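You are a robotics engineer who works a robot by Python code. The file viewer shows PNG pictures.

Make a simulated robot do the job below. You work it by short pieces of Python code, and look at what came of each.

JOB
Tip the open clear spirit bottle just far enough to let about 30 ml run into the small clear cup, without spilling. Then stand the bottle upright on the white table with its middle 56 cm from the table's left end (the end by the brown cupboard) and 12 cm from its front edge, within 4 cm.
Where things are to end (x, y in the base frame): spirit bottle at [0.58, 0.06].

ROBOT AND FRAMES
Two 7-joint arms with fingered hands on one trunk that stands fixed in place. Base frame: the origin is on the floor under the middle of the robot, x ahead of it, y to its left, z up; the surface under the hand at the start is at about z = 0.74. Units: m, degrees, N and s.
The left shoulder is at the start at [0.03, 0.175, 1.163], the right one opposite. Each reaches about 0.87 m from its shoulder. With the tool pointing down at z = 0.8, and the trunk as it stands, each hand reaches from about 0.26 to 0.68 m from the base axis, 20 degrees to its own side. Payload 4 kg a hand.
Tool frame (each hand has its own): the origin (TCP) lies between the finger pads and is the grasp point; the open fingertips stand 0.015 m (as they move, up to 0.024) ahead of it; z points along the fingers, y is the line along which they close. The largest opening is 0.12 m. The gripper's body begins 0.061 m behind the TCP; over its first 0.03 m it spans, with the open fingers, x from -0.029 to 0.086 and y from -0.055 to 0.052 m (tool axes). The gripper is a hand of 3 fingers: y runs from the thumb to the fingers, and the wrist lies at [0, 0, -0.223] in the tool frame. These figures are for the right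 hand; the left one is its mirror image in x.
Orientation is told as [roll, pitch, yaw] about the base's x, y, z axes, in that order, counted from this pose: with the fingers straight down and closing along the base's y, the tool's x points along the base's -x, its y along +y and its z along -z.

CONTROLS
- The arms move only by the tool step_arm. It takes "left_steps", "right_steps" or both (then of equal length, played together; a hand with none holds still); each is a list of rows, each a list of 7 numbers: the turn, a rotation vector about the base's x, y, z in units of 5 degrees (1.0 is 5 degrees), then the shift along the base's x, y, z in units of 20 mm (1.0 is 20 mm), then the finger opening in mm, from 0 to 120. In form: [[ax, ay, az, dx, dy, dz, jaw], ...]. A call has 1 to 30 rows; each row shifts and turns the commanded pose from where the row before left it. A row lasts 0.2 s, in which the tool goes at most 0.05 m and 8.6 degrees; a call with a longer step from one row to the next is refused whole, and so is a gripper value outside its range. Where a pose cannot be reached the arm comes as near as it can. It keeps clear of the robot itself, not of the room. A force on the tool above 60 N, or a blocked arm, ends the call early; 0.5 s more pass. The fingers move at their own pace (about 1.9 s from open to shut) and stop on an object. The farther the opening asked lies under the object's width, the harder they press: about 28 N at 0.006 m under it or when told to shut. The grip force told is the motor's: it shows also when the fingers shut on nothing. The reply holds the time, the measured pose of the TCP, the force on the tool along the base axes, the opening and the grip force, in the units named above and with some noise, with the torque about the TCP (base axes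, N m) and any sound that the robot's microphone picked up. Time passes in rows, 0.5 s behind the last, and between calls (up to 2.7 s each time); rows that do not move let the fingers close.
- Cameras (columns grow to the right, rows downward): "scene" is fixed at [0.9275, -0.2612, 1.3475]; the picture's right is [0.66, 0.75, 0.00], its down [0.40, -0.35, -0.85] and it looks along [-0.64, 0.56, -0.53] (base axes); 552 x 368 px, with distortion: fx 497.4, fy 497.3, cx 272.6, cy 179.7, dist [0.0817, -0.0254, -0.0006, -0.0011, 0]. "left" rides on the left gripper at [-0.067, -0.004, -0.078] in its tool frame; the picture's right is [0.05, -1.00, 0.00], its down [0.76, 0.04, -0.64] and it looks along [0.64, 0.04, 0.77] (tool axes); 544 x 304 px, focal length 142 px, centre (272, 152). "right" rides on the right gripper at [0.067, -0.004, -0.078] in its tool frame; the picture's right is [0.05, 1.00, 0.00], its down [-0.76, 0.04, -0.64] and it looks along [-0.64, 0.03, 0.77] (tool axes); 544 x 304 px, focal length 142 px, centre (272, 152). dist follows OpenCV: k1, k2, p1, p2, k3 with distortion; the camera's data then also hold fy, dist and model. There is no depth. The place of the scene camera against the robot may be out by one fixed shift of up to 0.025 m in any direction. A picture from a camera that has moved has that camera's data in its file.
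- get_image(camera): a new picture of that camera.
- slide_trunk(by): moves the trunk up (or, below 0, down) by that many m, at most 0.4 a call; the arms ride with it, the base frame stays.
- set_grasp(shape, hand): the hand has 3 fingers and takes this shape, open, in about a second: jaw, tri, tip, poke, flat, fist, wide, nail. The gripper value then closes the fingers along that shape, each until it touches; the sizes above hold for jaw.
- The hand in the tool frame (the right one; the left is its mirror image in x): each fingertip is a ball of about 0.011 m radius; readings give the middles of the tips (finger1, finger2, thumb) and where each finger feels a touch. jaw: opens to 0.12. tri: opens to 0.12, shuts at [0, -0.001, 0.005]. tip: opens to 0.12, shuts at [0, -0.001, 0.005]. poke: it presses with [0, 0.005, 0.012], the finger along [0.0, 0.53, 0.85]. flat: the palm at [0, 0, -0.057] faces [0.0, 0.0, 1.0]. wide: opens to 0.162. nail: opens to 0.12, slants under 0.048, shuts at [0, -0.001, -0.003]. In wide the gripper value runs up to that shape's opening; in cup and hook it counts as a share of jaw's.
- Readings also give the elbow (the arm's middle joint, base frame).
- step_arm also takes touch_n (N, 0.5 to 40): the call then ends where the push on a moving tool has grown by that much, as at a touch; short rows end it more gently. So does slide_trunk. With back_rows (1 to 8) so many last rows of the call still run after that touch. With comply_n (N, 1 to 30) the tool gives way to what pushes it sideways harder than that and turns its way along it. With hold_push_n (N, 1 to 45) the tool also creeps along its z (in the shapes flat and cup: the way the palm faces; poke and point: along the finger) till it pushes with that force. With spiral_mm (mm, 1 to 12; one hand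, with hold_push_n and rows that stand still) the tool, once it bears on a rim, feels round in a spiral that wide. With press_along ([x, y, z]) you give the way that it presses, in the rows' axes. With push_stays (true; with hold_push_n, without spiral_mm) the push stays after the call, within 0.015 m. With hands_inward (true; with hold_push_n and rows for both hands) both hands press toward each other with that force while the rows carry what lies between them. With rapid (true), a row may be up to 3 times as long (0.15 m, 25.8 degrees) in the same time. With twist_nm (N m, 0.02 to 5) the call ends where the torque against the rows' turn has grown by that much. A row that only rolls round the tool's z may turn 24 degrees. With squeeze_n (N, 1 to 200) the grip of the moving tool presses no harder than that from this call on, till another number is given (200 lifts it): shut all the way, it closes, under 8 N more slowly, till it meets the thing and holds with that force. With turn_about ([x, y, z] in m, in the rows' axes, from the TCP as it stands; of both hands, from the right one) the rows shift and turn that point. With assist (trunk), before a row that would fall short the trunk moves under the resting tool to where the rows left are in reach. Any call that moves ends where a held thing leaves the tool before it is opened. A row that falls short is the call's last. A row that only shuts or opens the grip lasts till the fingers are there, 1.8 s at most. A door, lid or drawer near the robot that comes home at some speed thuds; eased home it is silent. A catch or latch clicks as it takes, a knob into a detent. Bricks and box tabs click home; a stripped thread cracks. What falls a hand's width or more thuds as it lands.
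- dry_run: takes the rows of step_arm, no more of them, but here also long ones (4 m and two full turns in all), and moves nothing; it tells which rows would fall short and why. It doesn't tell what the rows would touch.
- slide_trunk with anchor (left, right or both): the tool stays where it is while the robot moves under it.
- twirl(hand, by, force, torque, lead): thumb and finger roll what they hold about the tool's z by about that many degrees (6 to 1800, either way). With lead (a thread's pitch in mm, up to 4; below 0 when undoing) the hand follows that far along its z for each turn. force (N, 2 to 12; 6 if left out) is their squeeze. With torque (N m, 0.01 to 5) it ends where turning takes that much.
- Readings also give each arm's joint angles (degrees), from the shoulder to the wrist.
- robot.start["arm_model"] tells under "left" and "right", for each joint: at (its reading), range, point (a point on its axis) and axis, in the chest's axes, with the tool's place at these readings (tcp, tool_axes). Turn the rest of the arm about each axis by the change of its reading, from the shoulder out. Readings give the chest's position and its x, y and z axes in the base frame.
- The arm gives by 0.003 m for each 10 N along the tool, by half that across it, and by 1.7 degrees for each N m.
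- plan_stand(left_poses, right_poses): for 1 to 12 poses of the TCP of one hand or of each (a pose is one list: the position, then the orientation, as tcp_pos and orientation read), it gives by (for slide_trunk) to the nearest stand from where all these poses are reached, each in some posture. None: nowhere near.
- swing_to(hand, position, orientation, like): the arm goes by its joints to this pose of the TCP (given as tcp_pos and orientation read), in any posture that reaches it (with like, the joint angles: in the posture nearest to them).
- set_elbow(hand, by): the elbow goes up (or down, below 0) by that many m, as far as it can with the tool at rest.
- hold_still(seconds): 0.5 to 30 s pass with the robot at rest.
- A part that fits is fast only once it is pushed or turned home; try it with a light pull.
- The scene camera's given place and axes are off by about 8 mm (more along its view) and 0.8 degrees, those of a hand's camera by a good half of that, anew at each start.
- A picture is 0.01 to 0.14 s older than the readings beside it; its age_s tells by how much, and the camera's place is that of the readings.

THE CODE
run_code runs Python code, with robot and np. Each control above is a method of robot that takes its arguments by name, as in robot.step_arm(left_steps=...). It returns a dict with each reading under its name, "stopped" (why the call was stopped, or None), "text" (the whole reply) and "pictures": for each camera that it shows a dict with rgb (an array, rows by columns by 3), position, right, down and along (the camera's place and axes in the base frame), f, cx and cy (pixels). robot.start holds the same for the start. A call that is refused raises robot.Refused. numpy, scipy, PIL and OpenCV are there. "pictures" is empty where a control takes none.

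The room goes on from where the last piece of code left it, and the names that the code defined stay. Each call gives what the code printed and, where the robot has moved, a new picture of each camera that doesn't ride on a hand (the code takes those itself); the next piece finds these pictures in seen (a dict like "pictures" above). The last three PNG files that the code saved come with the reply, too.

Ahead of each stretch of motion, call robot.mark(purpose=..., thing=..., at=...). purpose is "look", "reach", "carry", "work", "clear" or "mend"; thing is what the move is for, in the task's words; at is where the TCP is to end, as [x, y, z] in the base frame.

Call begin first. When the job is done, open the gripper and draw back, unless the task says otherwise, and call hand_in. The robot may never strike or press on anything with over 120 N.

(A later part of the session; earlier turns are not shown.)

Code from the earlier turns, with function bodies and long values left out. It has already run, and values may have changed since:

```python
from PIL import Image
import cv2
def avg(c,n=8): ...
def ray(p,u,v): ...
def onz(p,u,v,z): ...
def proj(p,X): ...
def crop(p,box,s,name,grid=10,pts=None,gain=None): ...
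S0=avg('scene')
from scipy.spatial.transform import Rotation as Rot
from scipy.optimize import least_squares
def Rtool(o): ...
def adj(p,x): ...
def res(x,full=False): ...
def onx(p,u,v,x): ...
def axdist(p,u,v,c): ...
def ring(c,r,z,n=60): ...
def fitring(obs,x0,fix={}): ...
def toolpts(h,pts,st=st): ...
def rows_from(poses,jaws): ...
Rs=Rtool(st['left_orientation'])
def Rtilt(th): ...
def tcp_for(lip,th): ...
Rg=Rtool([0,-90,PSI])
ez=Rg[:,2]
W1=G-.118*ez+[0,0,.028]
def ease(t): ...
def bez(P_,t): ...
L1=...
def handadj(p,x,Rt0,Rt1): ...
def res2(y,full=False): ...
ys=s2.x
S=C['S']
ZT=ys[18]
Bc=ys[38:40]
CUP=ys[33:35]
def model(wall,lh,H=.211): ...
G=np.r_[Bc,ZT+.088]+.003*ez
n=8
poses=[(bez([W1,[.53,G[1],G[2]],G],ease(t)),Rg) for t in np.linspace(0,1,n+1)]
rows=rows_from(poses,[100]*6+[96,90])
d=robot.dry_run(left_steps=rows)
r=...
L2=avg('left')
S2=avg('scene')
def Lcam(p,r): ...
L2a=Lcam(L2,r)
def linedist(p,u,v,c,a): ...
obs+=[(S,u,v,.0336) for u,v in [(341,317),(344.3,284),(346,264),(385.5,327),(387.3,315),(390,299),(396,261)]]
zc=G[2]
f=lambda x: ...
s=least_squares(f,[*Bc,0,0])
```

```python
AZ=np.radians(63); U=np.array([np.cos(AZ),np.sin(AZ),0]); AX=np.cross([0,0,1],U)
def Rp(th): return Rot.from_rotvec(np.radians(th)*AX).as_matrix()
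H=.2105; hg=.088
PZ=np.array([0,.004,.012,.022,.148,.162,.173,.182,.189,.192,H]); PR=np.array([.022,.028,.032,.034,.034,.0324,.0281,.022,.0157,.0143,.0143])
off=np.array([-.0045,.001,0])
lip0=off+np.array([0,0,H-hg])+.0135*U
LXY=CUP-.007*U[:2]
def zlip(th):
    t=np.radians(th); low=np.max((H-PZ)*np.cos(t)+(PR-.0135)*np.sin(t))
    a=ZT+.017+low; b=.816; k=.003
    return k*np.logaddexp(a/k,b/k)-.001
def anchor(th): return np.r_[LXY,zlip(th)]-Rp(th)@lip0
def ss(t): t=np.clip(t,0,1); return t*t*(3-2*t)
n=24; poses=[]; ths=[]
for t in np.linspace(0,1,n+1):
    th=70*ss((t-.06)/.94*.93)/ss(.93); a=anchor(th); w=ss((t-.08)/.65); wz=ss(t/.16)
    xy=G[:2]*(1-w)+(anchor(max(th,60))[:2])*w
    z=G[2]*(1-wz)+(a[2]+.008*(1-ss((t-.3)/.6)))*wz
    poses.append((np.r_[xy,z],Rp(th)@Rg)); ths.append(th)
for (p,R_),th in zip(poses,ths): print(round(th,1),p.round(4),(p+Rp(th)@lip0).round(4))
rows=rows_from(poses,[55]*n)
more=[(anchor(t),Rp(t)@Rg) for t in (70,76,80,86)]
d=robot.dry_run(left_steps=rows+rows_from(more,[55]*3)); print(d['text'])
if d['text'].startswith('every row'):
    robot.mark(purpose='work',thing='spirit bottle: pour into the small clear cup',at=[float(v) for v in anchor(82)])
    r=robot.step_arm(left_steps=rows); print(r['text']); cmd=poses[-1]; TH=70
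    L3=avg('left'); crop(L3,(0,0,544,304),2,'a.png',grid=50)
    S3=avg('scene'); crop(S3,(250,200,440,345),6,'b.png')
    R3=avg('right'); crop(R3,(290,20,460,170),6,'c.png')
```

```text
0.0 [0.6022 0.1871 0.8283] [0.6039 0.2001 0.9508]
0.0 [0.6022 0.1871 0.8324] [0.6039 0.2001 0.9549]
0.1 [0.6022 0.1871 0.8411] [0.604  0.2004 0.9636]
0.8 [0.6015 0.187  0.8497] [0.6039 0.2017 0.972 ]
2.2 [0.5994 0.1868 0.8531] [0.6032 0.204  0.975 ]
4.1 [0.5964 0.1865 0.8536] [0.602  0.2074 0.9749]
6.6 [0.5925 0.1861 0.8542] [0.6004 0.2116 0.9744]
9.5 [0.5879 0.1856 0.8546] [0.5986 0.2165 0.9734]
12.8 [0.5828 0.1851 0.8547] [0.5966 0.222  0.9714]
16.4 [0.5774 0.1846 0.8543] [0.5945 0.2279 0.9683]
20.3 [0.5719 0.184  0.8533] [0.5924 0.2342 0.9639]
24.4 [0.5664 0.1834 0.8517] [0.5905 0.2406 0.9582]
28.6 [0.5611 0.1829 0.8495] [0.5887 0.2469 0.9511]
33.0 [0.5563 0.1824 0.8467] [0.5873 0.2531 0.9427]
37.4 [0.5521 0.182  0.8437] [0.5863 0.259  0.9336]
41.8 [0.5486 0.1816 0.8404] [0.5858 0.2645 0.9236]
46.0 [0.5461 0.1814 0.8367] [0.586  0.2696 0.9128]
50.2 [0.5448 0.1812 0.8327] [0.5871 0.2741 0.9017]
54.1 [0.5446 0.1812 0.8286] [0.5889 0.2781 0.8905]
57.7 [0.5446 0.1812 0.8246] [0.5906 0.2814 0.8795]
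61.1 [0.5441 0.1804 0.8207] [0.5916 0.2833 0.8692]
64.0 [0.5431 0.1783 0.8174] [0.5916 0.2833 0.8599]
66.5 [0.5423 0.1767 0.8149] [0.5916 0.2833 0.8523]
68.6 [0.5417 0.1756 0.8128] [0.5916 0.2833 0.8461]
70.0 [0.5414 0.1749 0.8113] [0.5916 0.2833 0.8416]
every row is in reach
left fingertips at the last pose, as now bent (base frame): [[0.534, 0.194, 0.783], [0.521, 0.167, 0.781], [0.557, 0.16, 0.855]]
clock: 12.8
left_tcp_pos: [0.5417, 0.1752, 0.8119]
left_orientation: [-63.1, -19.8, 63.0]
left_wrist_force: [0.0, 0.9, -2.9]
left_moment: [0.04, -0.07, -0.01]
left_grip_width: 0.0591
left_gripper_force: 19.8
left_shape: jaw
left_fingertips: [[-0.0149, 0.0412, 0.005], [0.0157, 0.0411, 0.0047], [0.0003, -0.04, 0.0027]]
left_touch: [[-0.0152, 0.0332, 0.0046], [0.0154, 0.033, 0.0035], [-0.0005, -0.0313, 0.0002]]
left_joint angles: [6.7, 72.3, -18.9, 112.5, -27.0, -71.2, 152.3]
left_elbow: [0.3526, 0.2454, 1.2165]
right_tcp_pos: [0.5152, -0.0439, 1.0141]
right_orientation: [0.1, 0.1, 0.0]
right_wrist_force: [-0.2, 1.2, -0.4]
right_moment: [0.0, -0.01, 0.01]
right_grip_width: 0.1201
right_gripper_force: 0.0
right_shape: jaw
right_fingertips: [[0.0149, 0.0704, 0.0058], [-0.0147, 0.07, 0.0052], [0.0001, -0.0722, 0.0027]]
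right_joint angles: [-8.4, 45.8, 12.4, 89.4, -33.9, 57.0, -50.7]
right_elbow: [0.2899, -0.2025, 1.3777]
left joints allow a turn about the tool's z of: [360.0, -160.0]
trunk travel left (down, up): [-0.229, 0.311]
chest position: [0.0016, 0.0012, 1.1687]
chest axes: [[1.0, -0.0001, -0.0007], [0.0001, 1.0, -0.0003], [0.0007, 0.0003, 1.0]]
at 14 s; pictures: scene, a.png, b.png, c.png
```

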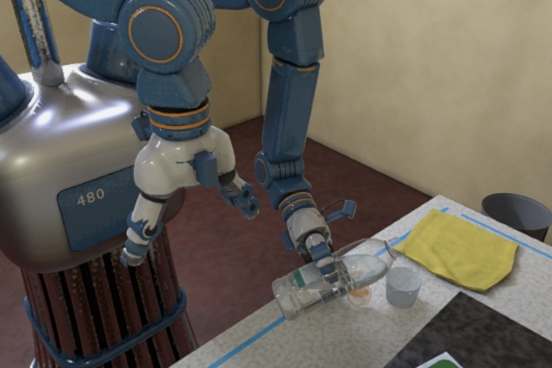

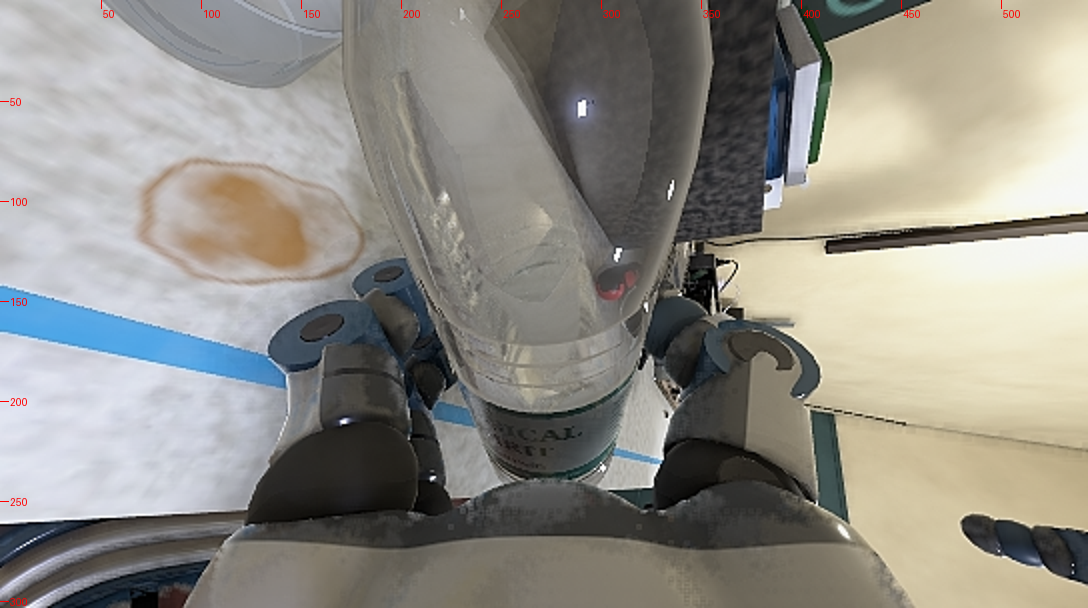

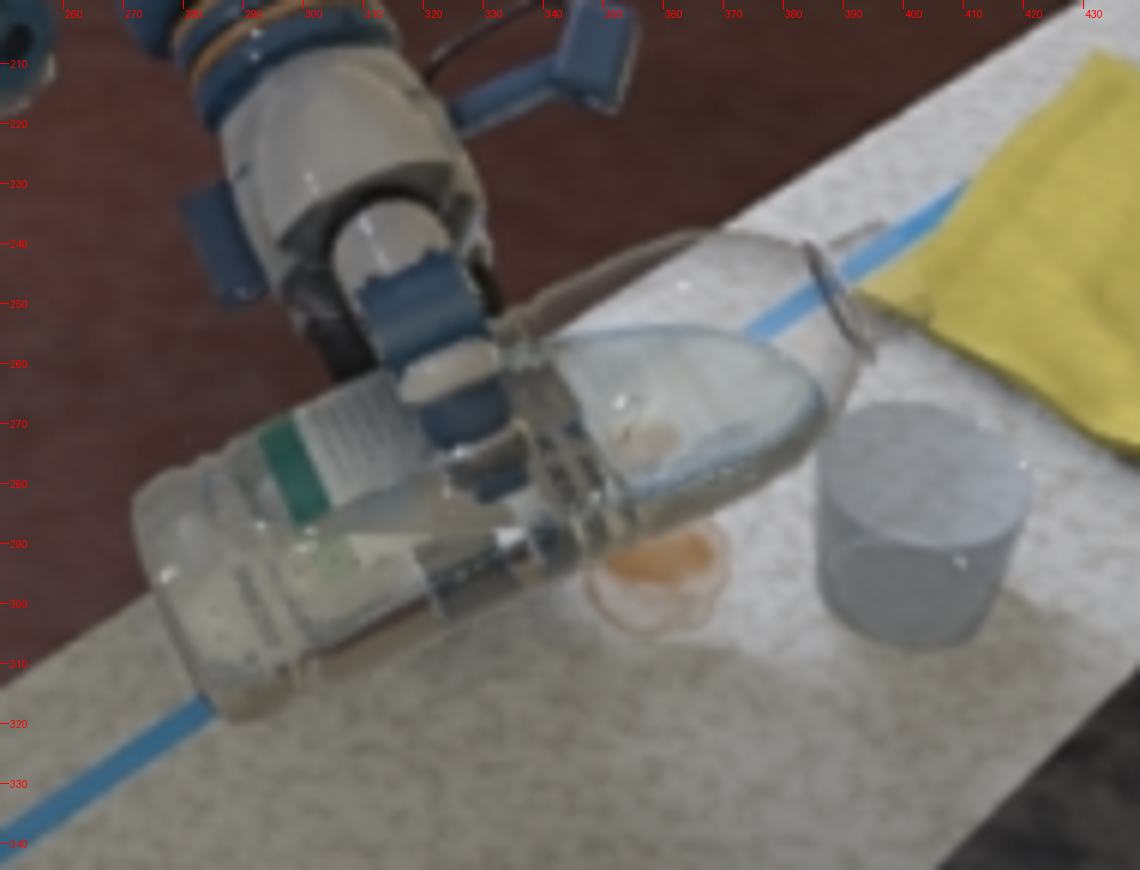

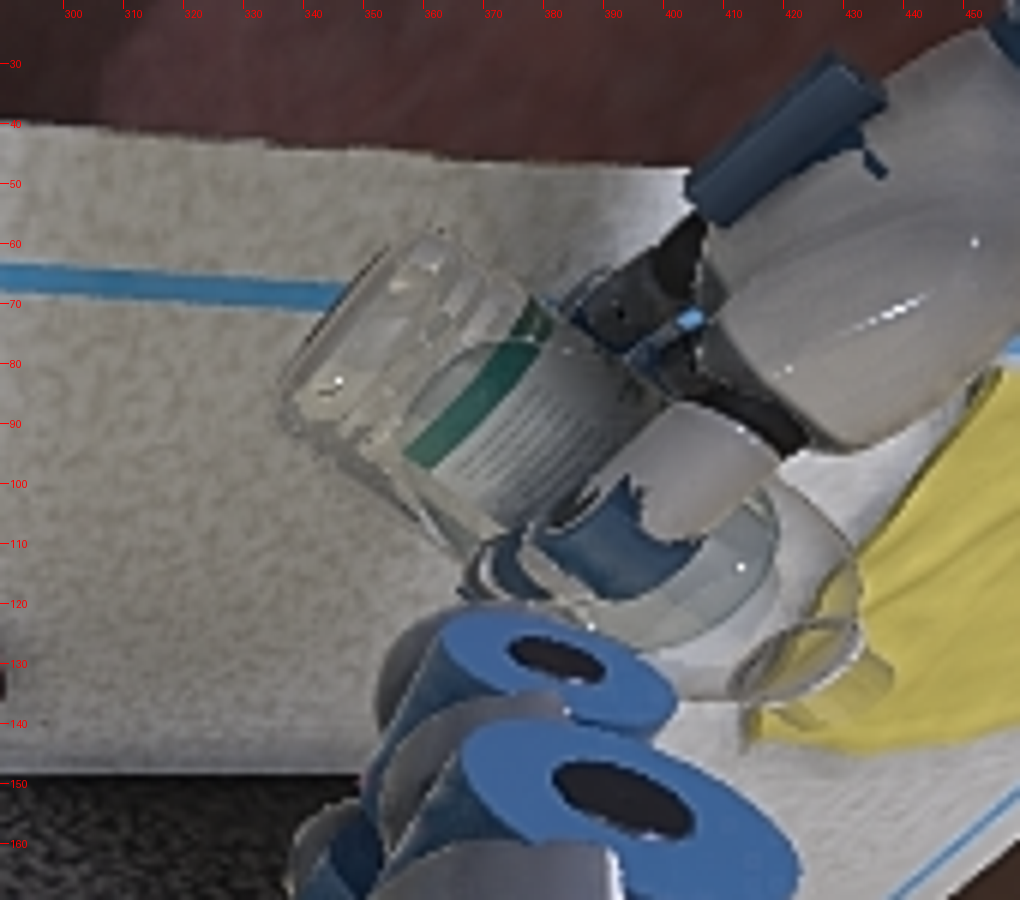

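```python
def tri(obs):
    A=np.zeros((3,3));b=np.zeros(3)
    for p,u,v in obs:
        d=ray(p,u,v);M=np.eye(3)-np.outer(d,d);A+=M;b+=M@p['position']
    X=np.linalg.solve(A,b); return X,[proj(p,X)[0]-[u,v] for p,u,v in obs]
S3=avg('scene',16); R3=avg('right'); L3=avg('left')
R3a=adj(R3,ys[6:12])
print(tri([(S,389.5,249.7),(R3a,422,129.7)]))
tcp=np.array(r['left_tcp_pos']); print('pred',tcp+Rp(70)@(off+[0,0,.1911-hg]))
def bring(z_,r_,th,tcp,n=30): return tcp+(ring(off[:2],r_,z_-hg,n))@Rp(th).T
pts=np.vstack([bring(.1911,.019,70,tcp),bring(H,.0143,70,tcp),bring(.012,.032,70,tcp),ring(CUP,.0285,ZT+.0455,30),ring(CUP,.0212,ZT,30)])
crop(S3,(350,225,430,315),12,'a.png',pts=proj(S,pts),gain=(40,200))
crop(R3,(390,95,450,155),14,'b.png',pts=proj(R3a,pts),gain=(40,200))
L3a=Lcam(L3,r)
crop(L3,(30,0,270,120),5,'c.png',pts=proj(L3a,np.vstack([ring(CUP,.0285,ZT+.0455,60),ring(CUP,.0212,ZT,60)])),gain=(80,230))
```

```text
(array([0.57776566, 0.26450198, 0.84775467]), [array([-0.0180277 ,  0.01131208]), array([0.04195913, 0.00214457])])
pred [0.58152775 0.26319812 0.84824476]
at 14 s; pictures: a.png, b.png, c.png
```

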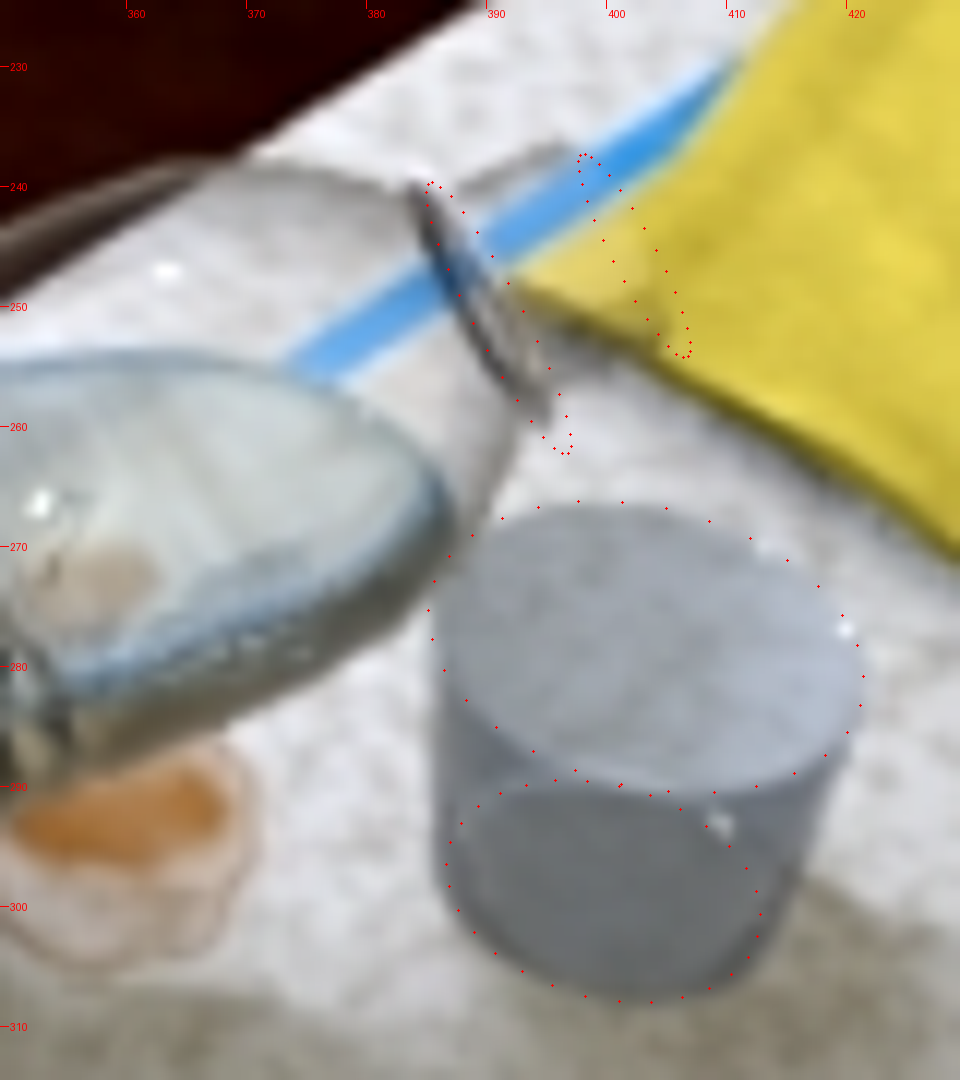

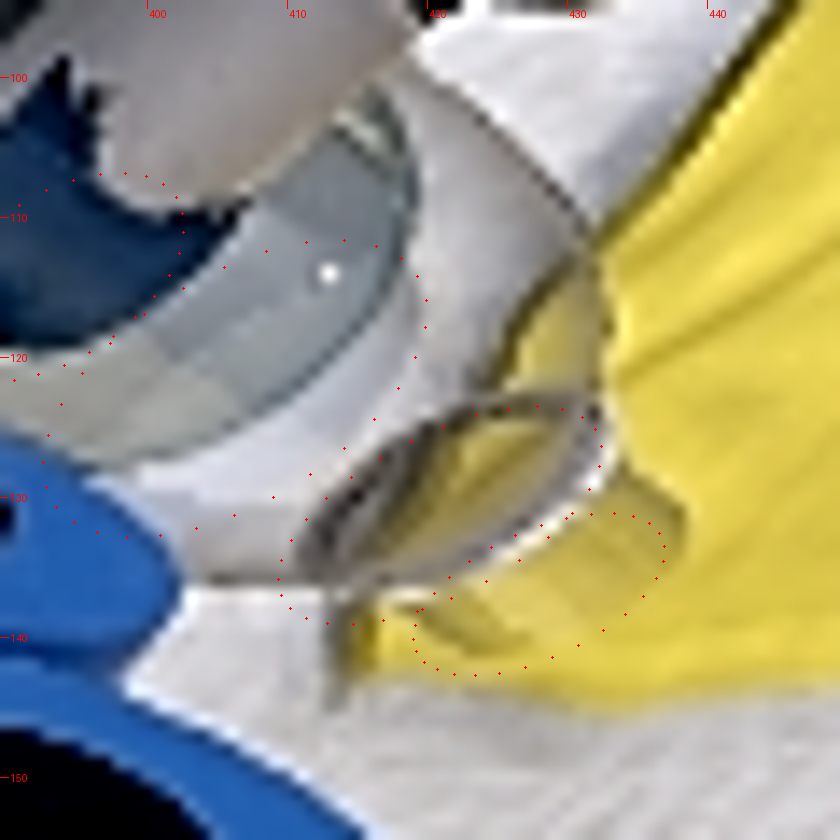

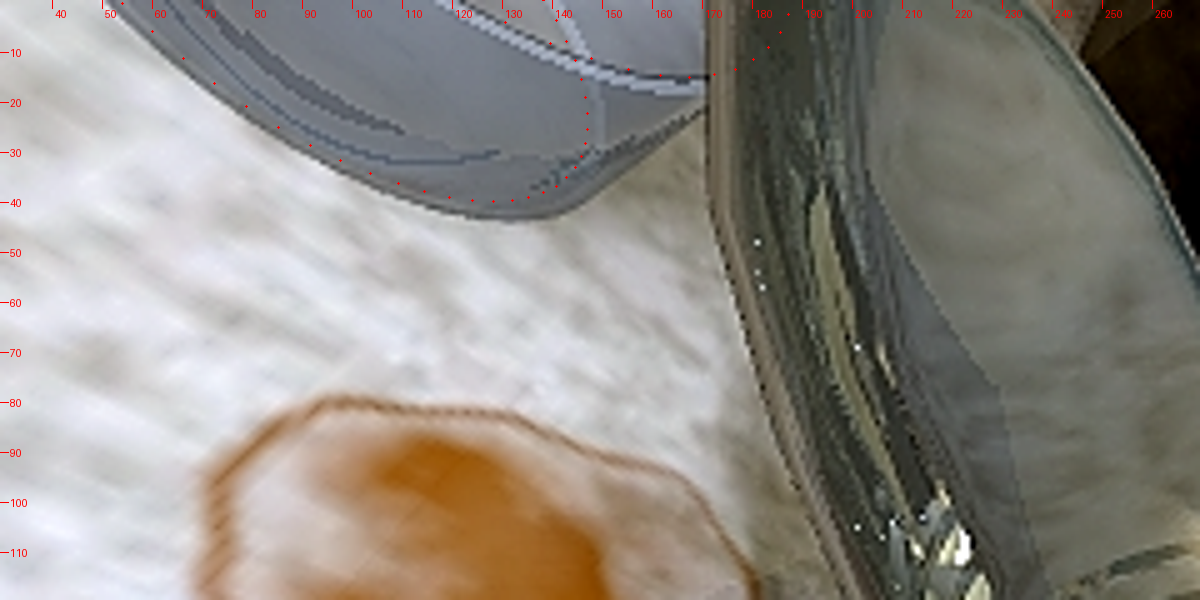

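```python
def tile(ps,box,s,name,gain):
    x0,y0,x1,y1=box; ims=[]
    for p in ps:
        a=p['rgb'][y0:y1,x0:x1].astype(float); a=((a-gain[0])/(gain[1]-gain[0])*255).clip(0,255).astype(np.uint8)
        ims.append(np.array(Image.fromarray(a).resize(((x1-x0)*s,(y1-y0)*s),Image.BICUBIC)))
    Image.fromarray(np.hstack(ims)).save(name)
tile([S0,S2,S3],(380,260,428,315),9,'a.png',(70,180))
crop(L1,(195,132,245,185),16,'b.png',gain=(120,230))
crop(S3,(260,225,430,330),7,'c.png',gain=(40,200))
```

```text
at 14 s; pictures: a.png, b.png, c.png
```

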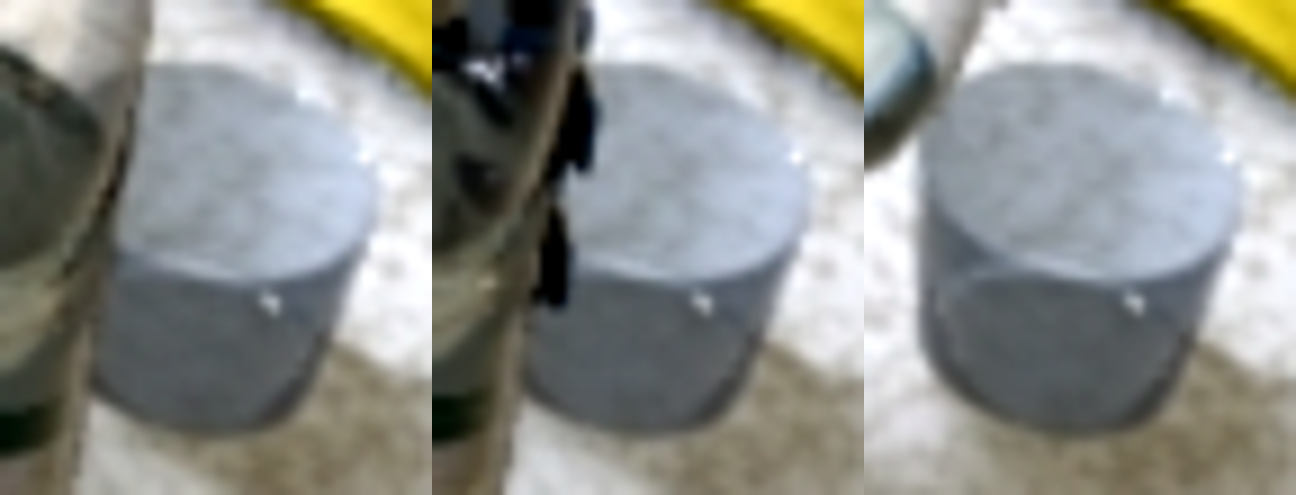

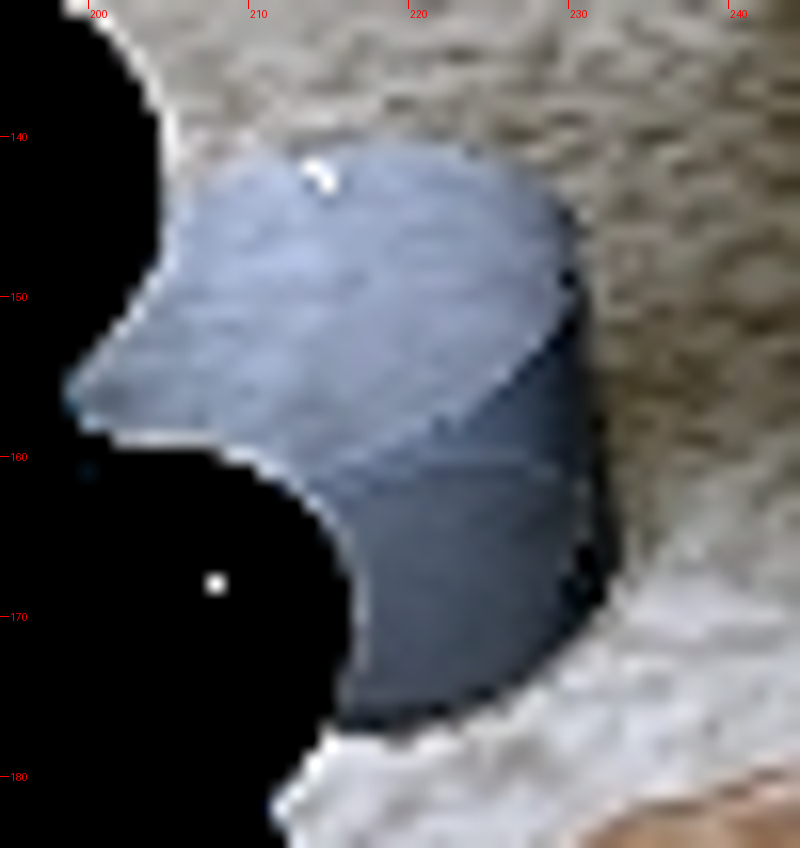

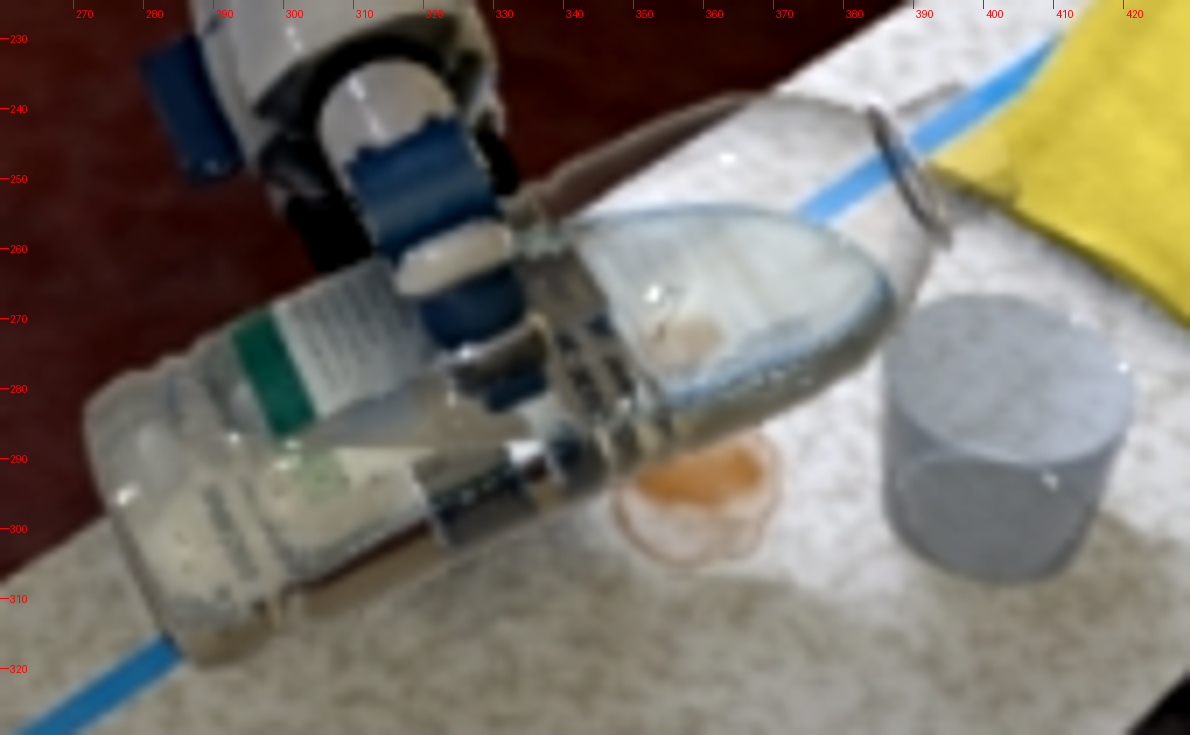

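```python
corr=np.array([-.0033,.0011,0])
def anchor2(th): return anchor(th)-corr
def tilt_to(th1,n,fun=anchor2,show=True):
    global cmd,TH,r
    d0=cmd[0]-fun(TH); poses=[]
    for t in np.linspace(0,1,n+1):
        th=TH+(th1-TH)*ease(t); poses.append((fun(th)+d0*(1-ease(t)),Rp(th)@Rg))
    r=robot.step_arm(left_steps=rows_from(poses,[55]*n)); cmd=poses[-1]; TH=th1
    if show: print({k:r[k] for k in ['stopped','clock','left_tcp_pos','left_orientation','left_wrist_force','left_grip_width','chest position']})
def surface(th,tcp,V=349,wall=.002):
    zz=np.arange(.003,H,.0005); rz=np.interp(zz,PZ,PR)-wall; t=np.radians(th)
    def vol(h):
        d=(h-(zz-hg)*np.cos(t))/np.sin(t); q=np.clip(d/rz,-1,1); return (rz**2*(np.pi/2+np.arcsin(q)+q*np.sqrt(1-q*q))).sum()*.0005*1e6,d
    from scipy.optimize import brentq
    h=brentq(lambda h:vol(h)[0]-V,-.1,.15); d=vol(h)[1]; m=np.abs(d)<rz; w=np.sqrt(rz[m]**2-d[m]**2)
    pts=np.vstack([off+np.outer(zz[m]-hg,[0,0,1])-np.outer(d[m],U)+s_*np.outer(w,AX) for s_ in(1,-1)])
    lipH=(H-hg)*np.cos(t)-rz[-1]*np.sin(t)
    return tcp+corr+pts@Rp(th).T, h-lipH
sp,hd=surface(70,tcp); print(hd)
crop(S3,(330,230,430,315),10,'c.png',pts=proj(S,sp[::4]),gain=(40,200))
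tilt_to(77,8)
S4=avg('scene',12); L4=avg('left')
sp,hd=surface(77,np.array(r['left_tcp_pos'])); print(hd)
crop(S4,(330,230,430,315),10,'a.png',pts=proj(S,sp[::4]),gain=(40,200))
crop(L4,(30,0,370,170),3,'b.png',gain=(60,230),grid=20)
```

```text
-0.020562086465422538
{'stopped': None, 'clock': 16.2, 'left_tcp_pos': [0.5434, 0.1718, 0.8054], 'left_orientation': [-62.8, -13.0, 63.1], 'left_wrist_force': [0.5, 0.0, -4.3], 'left_grip_width': 0.0591, 'chest position': [0.0016, -0.001, 1.1674]}
-0.007391174775127872
at 17 s; pictures: scene, c.png, a.png, b.png
```

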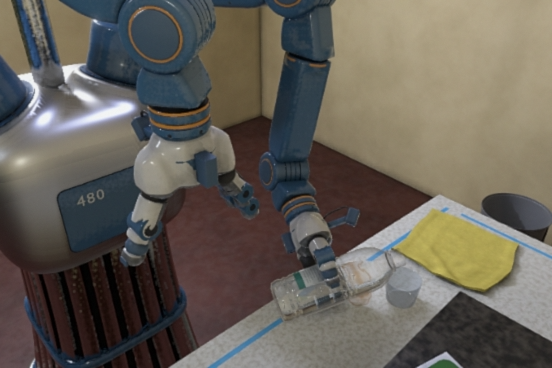

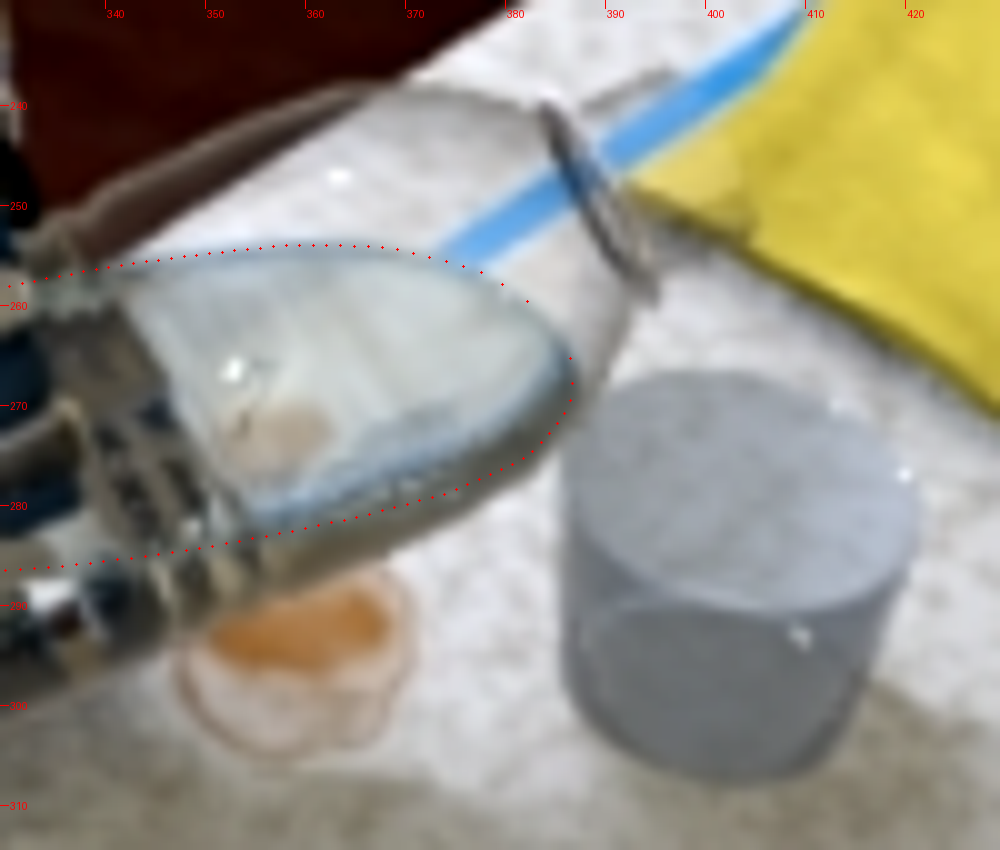

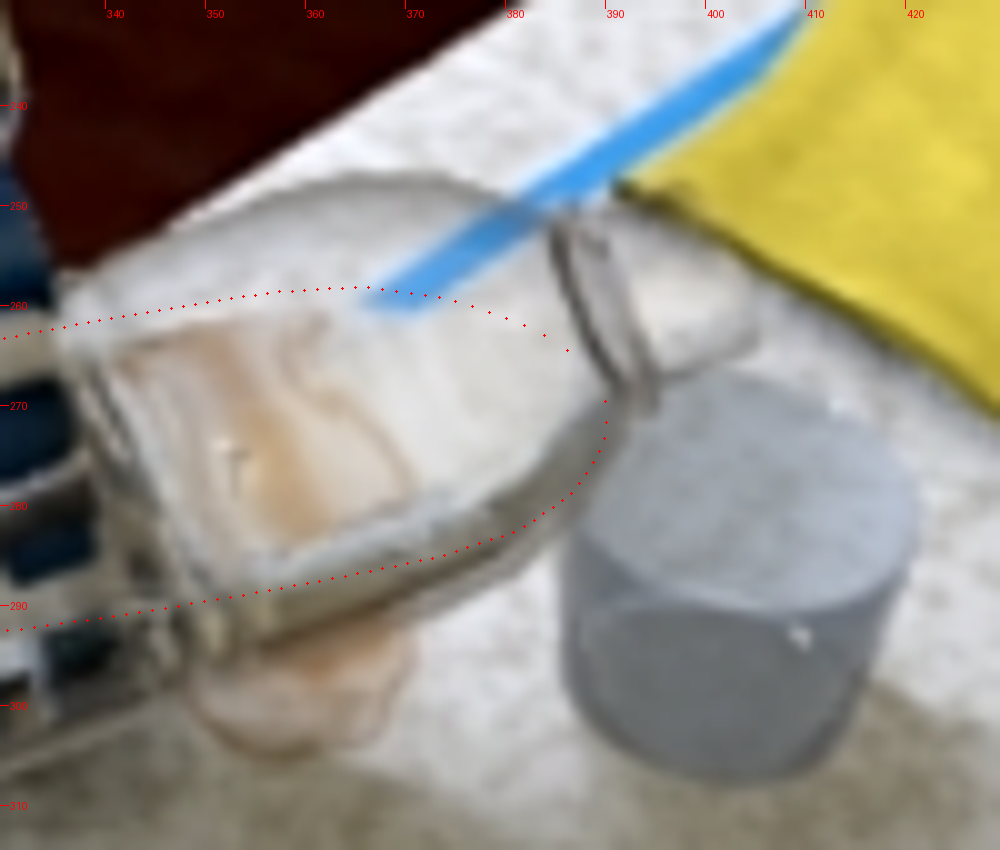

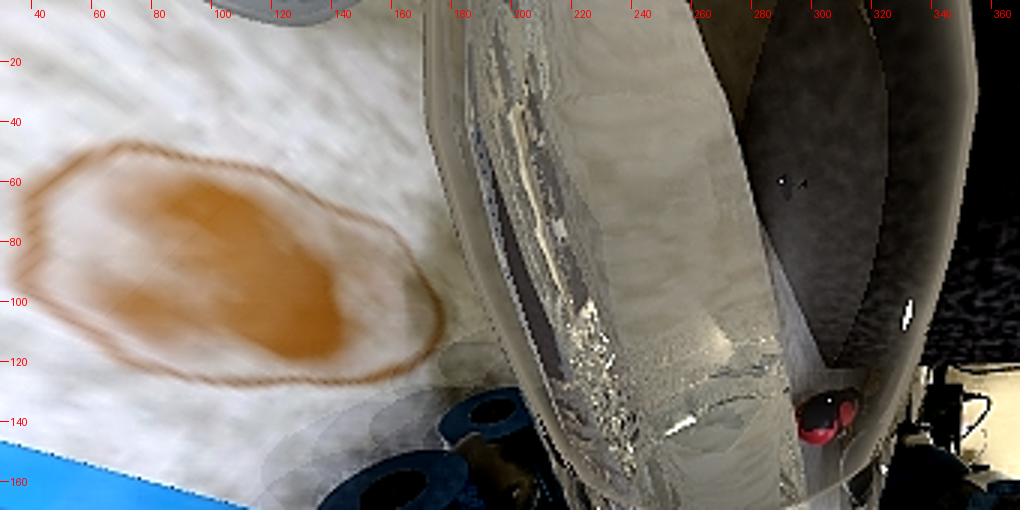

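```python
def anchor3(th): return anchor2(th)+.0035*U
tilt_to(80.3,7,anchor3)
S5=avg('scene',6)
print(robot.get_image(camera='scene').get('clock'))
crop(S5,(350,240,430,315),12,'a.png',gain=(50,200))
R5=avg('right',4); crop(R5,(380,90,450,150),14,'b.png',gain=(60,220))
```

```text
{'stopped': None, 'clock': 19.0, 'left_tcp_pos': [0.5441, 0.173, 0.8079], 'left_orientation': [-63.1, -9.7, 63.1], 'left_wrist_force': [0.2, 0.0, -4.0], 'left_grip_width': 0.0591, 'chest position': [0.0018, 0.0005, 1.1655]}
None
at 20 s; pictures: scene, a.png, b.png
```

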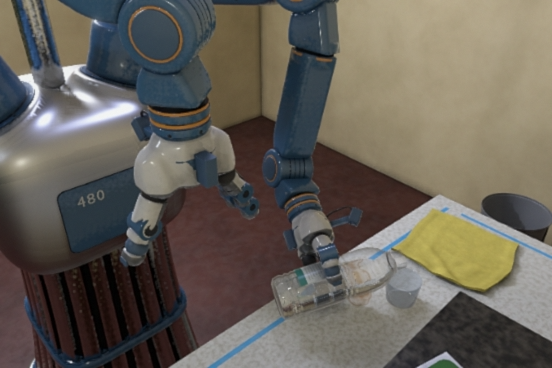

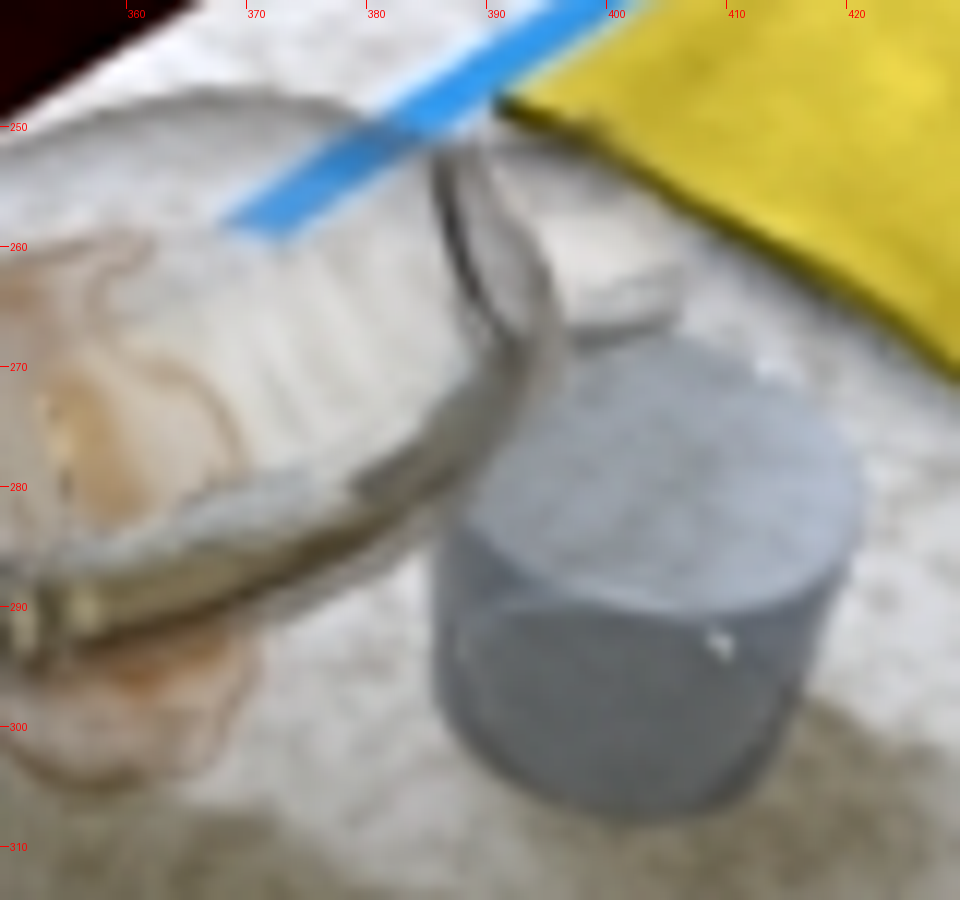

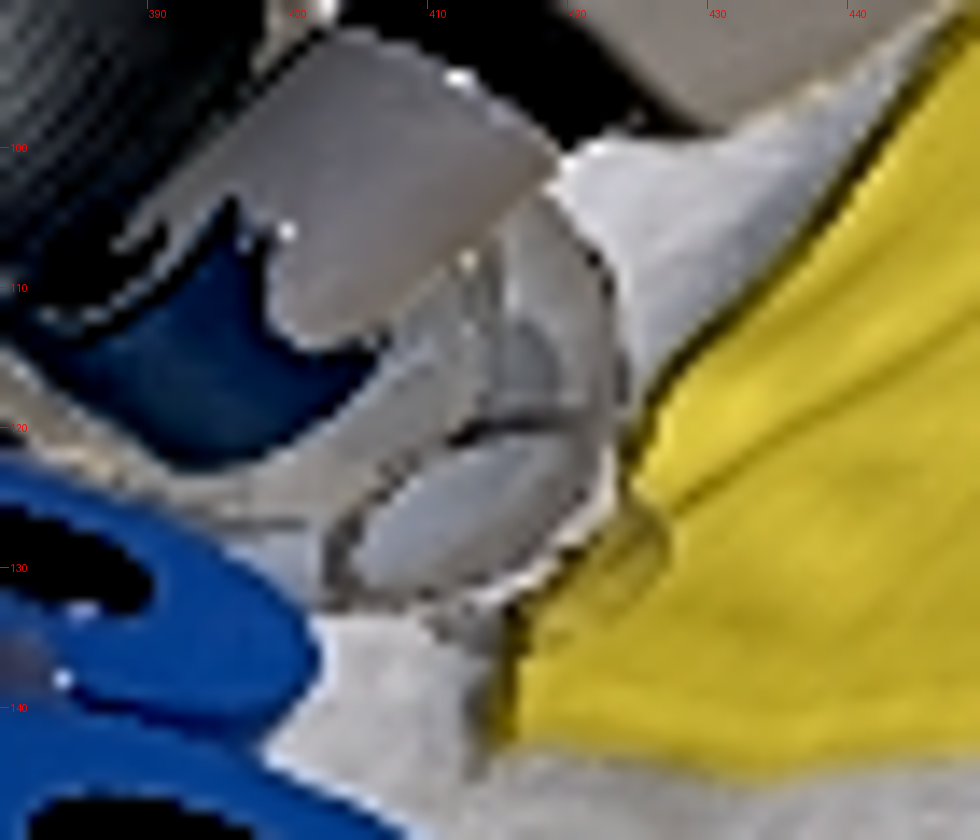

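```python
S5b=avg('scene',12)
def diffimg(p,q,box,s,k=6):
    x0,y0,x1,y1=box
    a=p['rgb'][y0:y1,x0:x1].astype(float); b=q['rgb'][y0:y1,x0:x1].astype(float)
    g=np.median(p['rgb'][230:270,450:500].astype(float)/q['rgb'][230:270,450:500].clip(1,255))
    d=(128+k*(a-b*g)).clip(0,255).astype(np.uint8); return np.array(Image.fromarray(d).resize(((x1-x0)*s,(y1-y0)*s),Image.BICUBIC))
def view(p,box,s,gain=(70,190)):
    x0,y0,x1,y1=box; a=p['rgb'][y0:y1,x0:x1].astype(float); a=((a-gain[0])/(gain[1]-gain[0])*255).clip(0,255).astype(np.uint8)
    return np.array(Image.fromarray(a).resize(((x1-x0)*s,(y1-y0)*s),Image.BICUBIC))
BOX=(378,250,428,314)
tilt_to(80.9,3,anchor3)
S6=avg('scene',3); S6b=avg('scene',3)
Image.fromarray(np.vstack([np.hstack([view(p,BOX,8) for p in (S5b,S6,S6b)]),np.hstack([diffimg(S5b,S4,BOX,8),diffimg(S6,S5b,BOX,8),diffimg(S6b,S5b,BOX,8)])])).save('a.png')
print(tri([(S,391,262),(adj(R5,ys[6:12]),412.5,126)]), CUP)
```

```text
{'stopped': None, 'clock': 20.7, 'left_tcp_pos': [0.5447, 0.1733, 0.8083], 'left_orientation': [-62.8, -9.3, 63.1], 'left_wrist_force': [0.3, 1.0, -3.0], 'left_grip_width': 0.0591, 'chest position': [0.0018, 0.0006, 1.1655]}
(array([0.58240276, 0.26646363, 0.82470786]), [array([-0.02705918,  0.02500497]), array([0.05344648, 0.00610023])]) [0.59473203 0.2894925 ]
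at 21 s; pictures: scene, a.png
```

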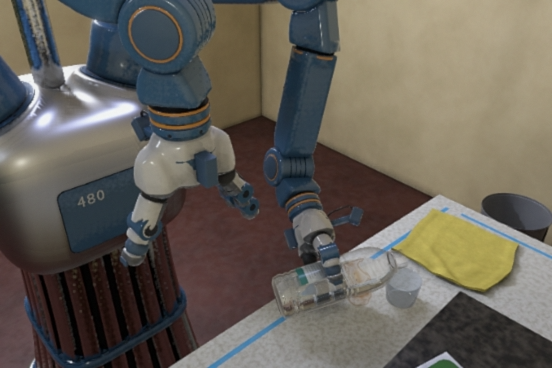

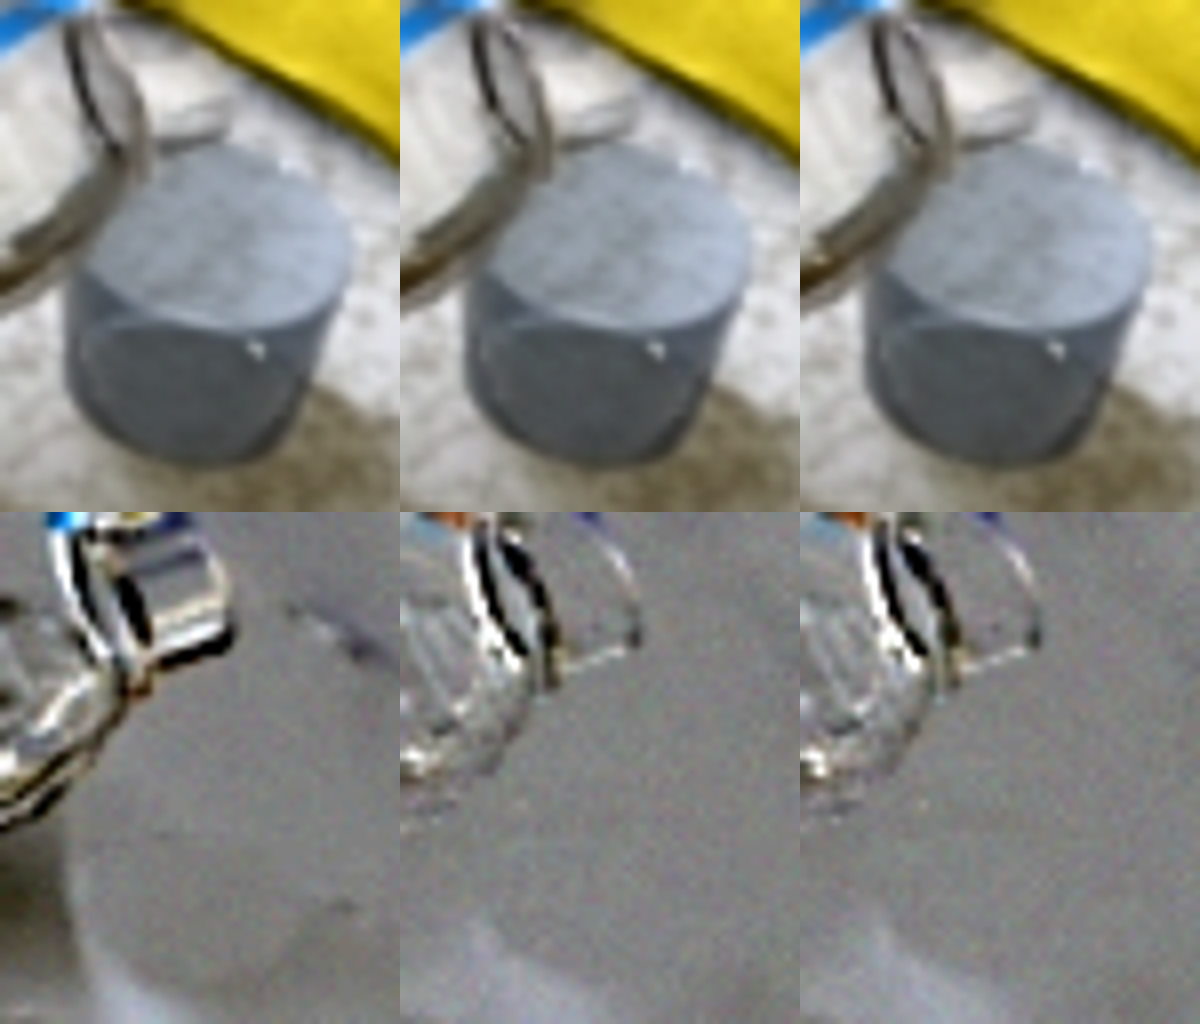

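```python
REF=avg('scene',12)
mask=np.zeros((368,552),np.uint8); cv2.fillConvexPoly(mask,np.array([(398,272),(412,272),(418,281),(412,302),(402,306),(389,300),(389,285)]),1); mask=mask>0
def change(p):
    d=(p['rgb'].astype(float)-REF['rgb']).mean(2); d=cv2.GaussianBlur(d,(0,0),1.0)[mask]; d-=np.median((p['rgb'].astype(float)-REF['rgb'])[230:270,450:500]); return np.abs(d).max(),d.std()
print('rest',change(S6b),change(avg('scene',2)))
log=[]
while TH<82.8:
    tilt_to(round(TH+.4,2),2,anchor3,show=False)
    p=avg('scene',2); c=change(p); log.append((TH,r['clock'],p)); print(TH,r['clock'],r['left_orientation'],c)
    if c[0]>4: break
p2=avg('scene',2); print(change(p2))
ps=[l[2] for l in log][-2:]+[p2]
Image.fromarray(np.vstack([np.hstack([view(p,BOX,8) for p in ps]),np.hstack([diffimg(p,REF,BOX,8) for p in ps])])).save('a.png')
```

```text
rest (np.float64(0.5482041286695517), np.float64(0.15419399197119593)) (np.float64(0.7196298416600786), np.float64(0.1905668880953336))
81.3 21.7 [-62.7, -8.8, 63.2] (np.float64(2.5345367658211404), np.float64(0.37414663178650676))
81.7 22.8 [-63.1, -8.2, 63.0] (np.float64(4.32074758133055), np.float64(0.6018673847048566))
(np.float64(4.519743891457315), np.float64(0.681061625897176))
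at 23 s; pictures: scene, a.png
```

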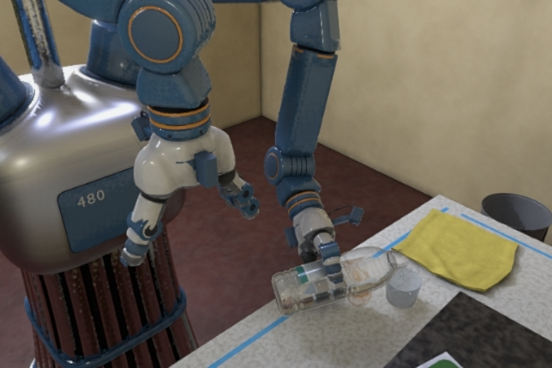

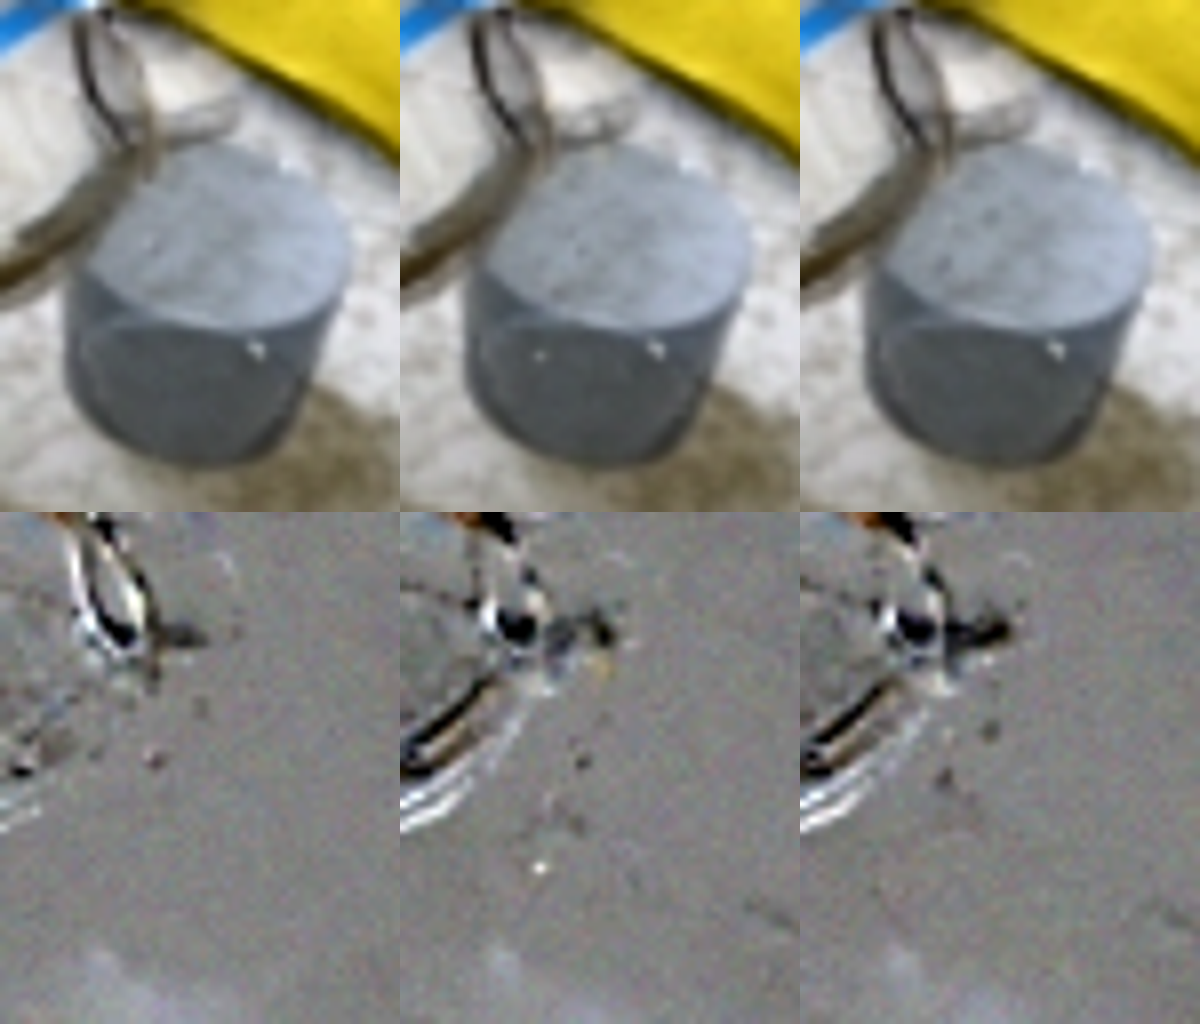

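```python
p=avg('scene',3); print(change(p))
lipw=np.array([.5921,.2856,.8147]); fl=np.array([.5835,.2685,.806])
pts=np.vstack([lipw-[0,0,d] for d in np.arange(0,.076,.01)]+[fl-[0,0,d] for d in np.arange(0,.066,.01)])
crop(p,(360,245,435,320),12,'b.png',pts=proj(S,pts),gain=(70,190))
B2=(355,245,440,325)
Image.fromarray(diffimg(p,REF,B2,10)).save('a.png')
L6=avg('left',1); crop(L6,(0,0,272,150),4,'c.png',gain=(80,230),grid=20)
```

```text
(np.float64(11.320491767065326), np.float64(1.9368996706220745))
at 27 s; pictures: b.png, a.png, c.png
```

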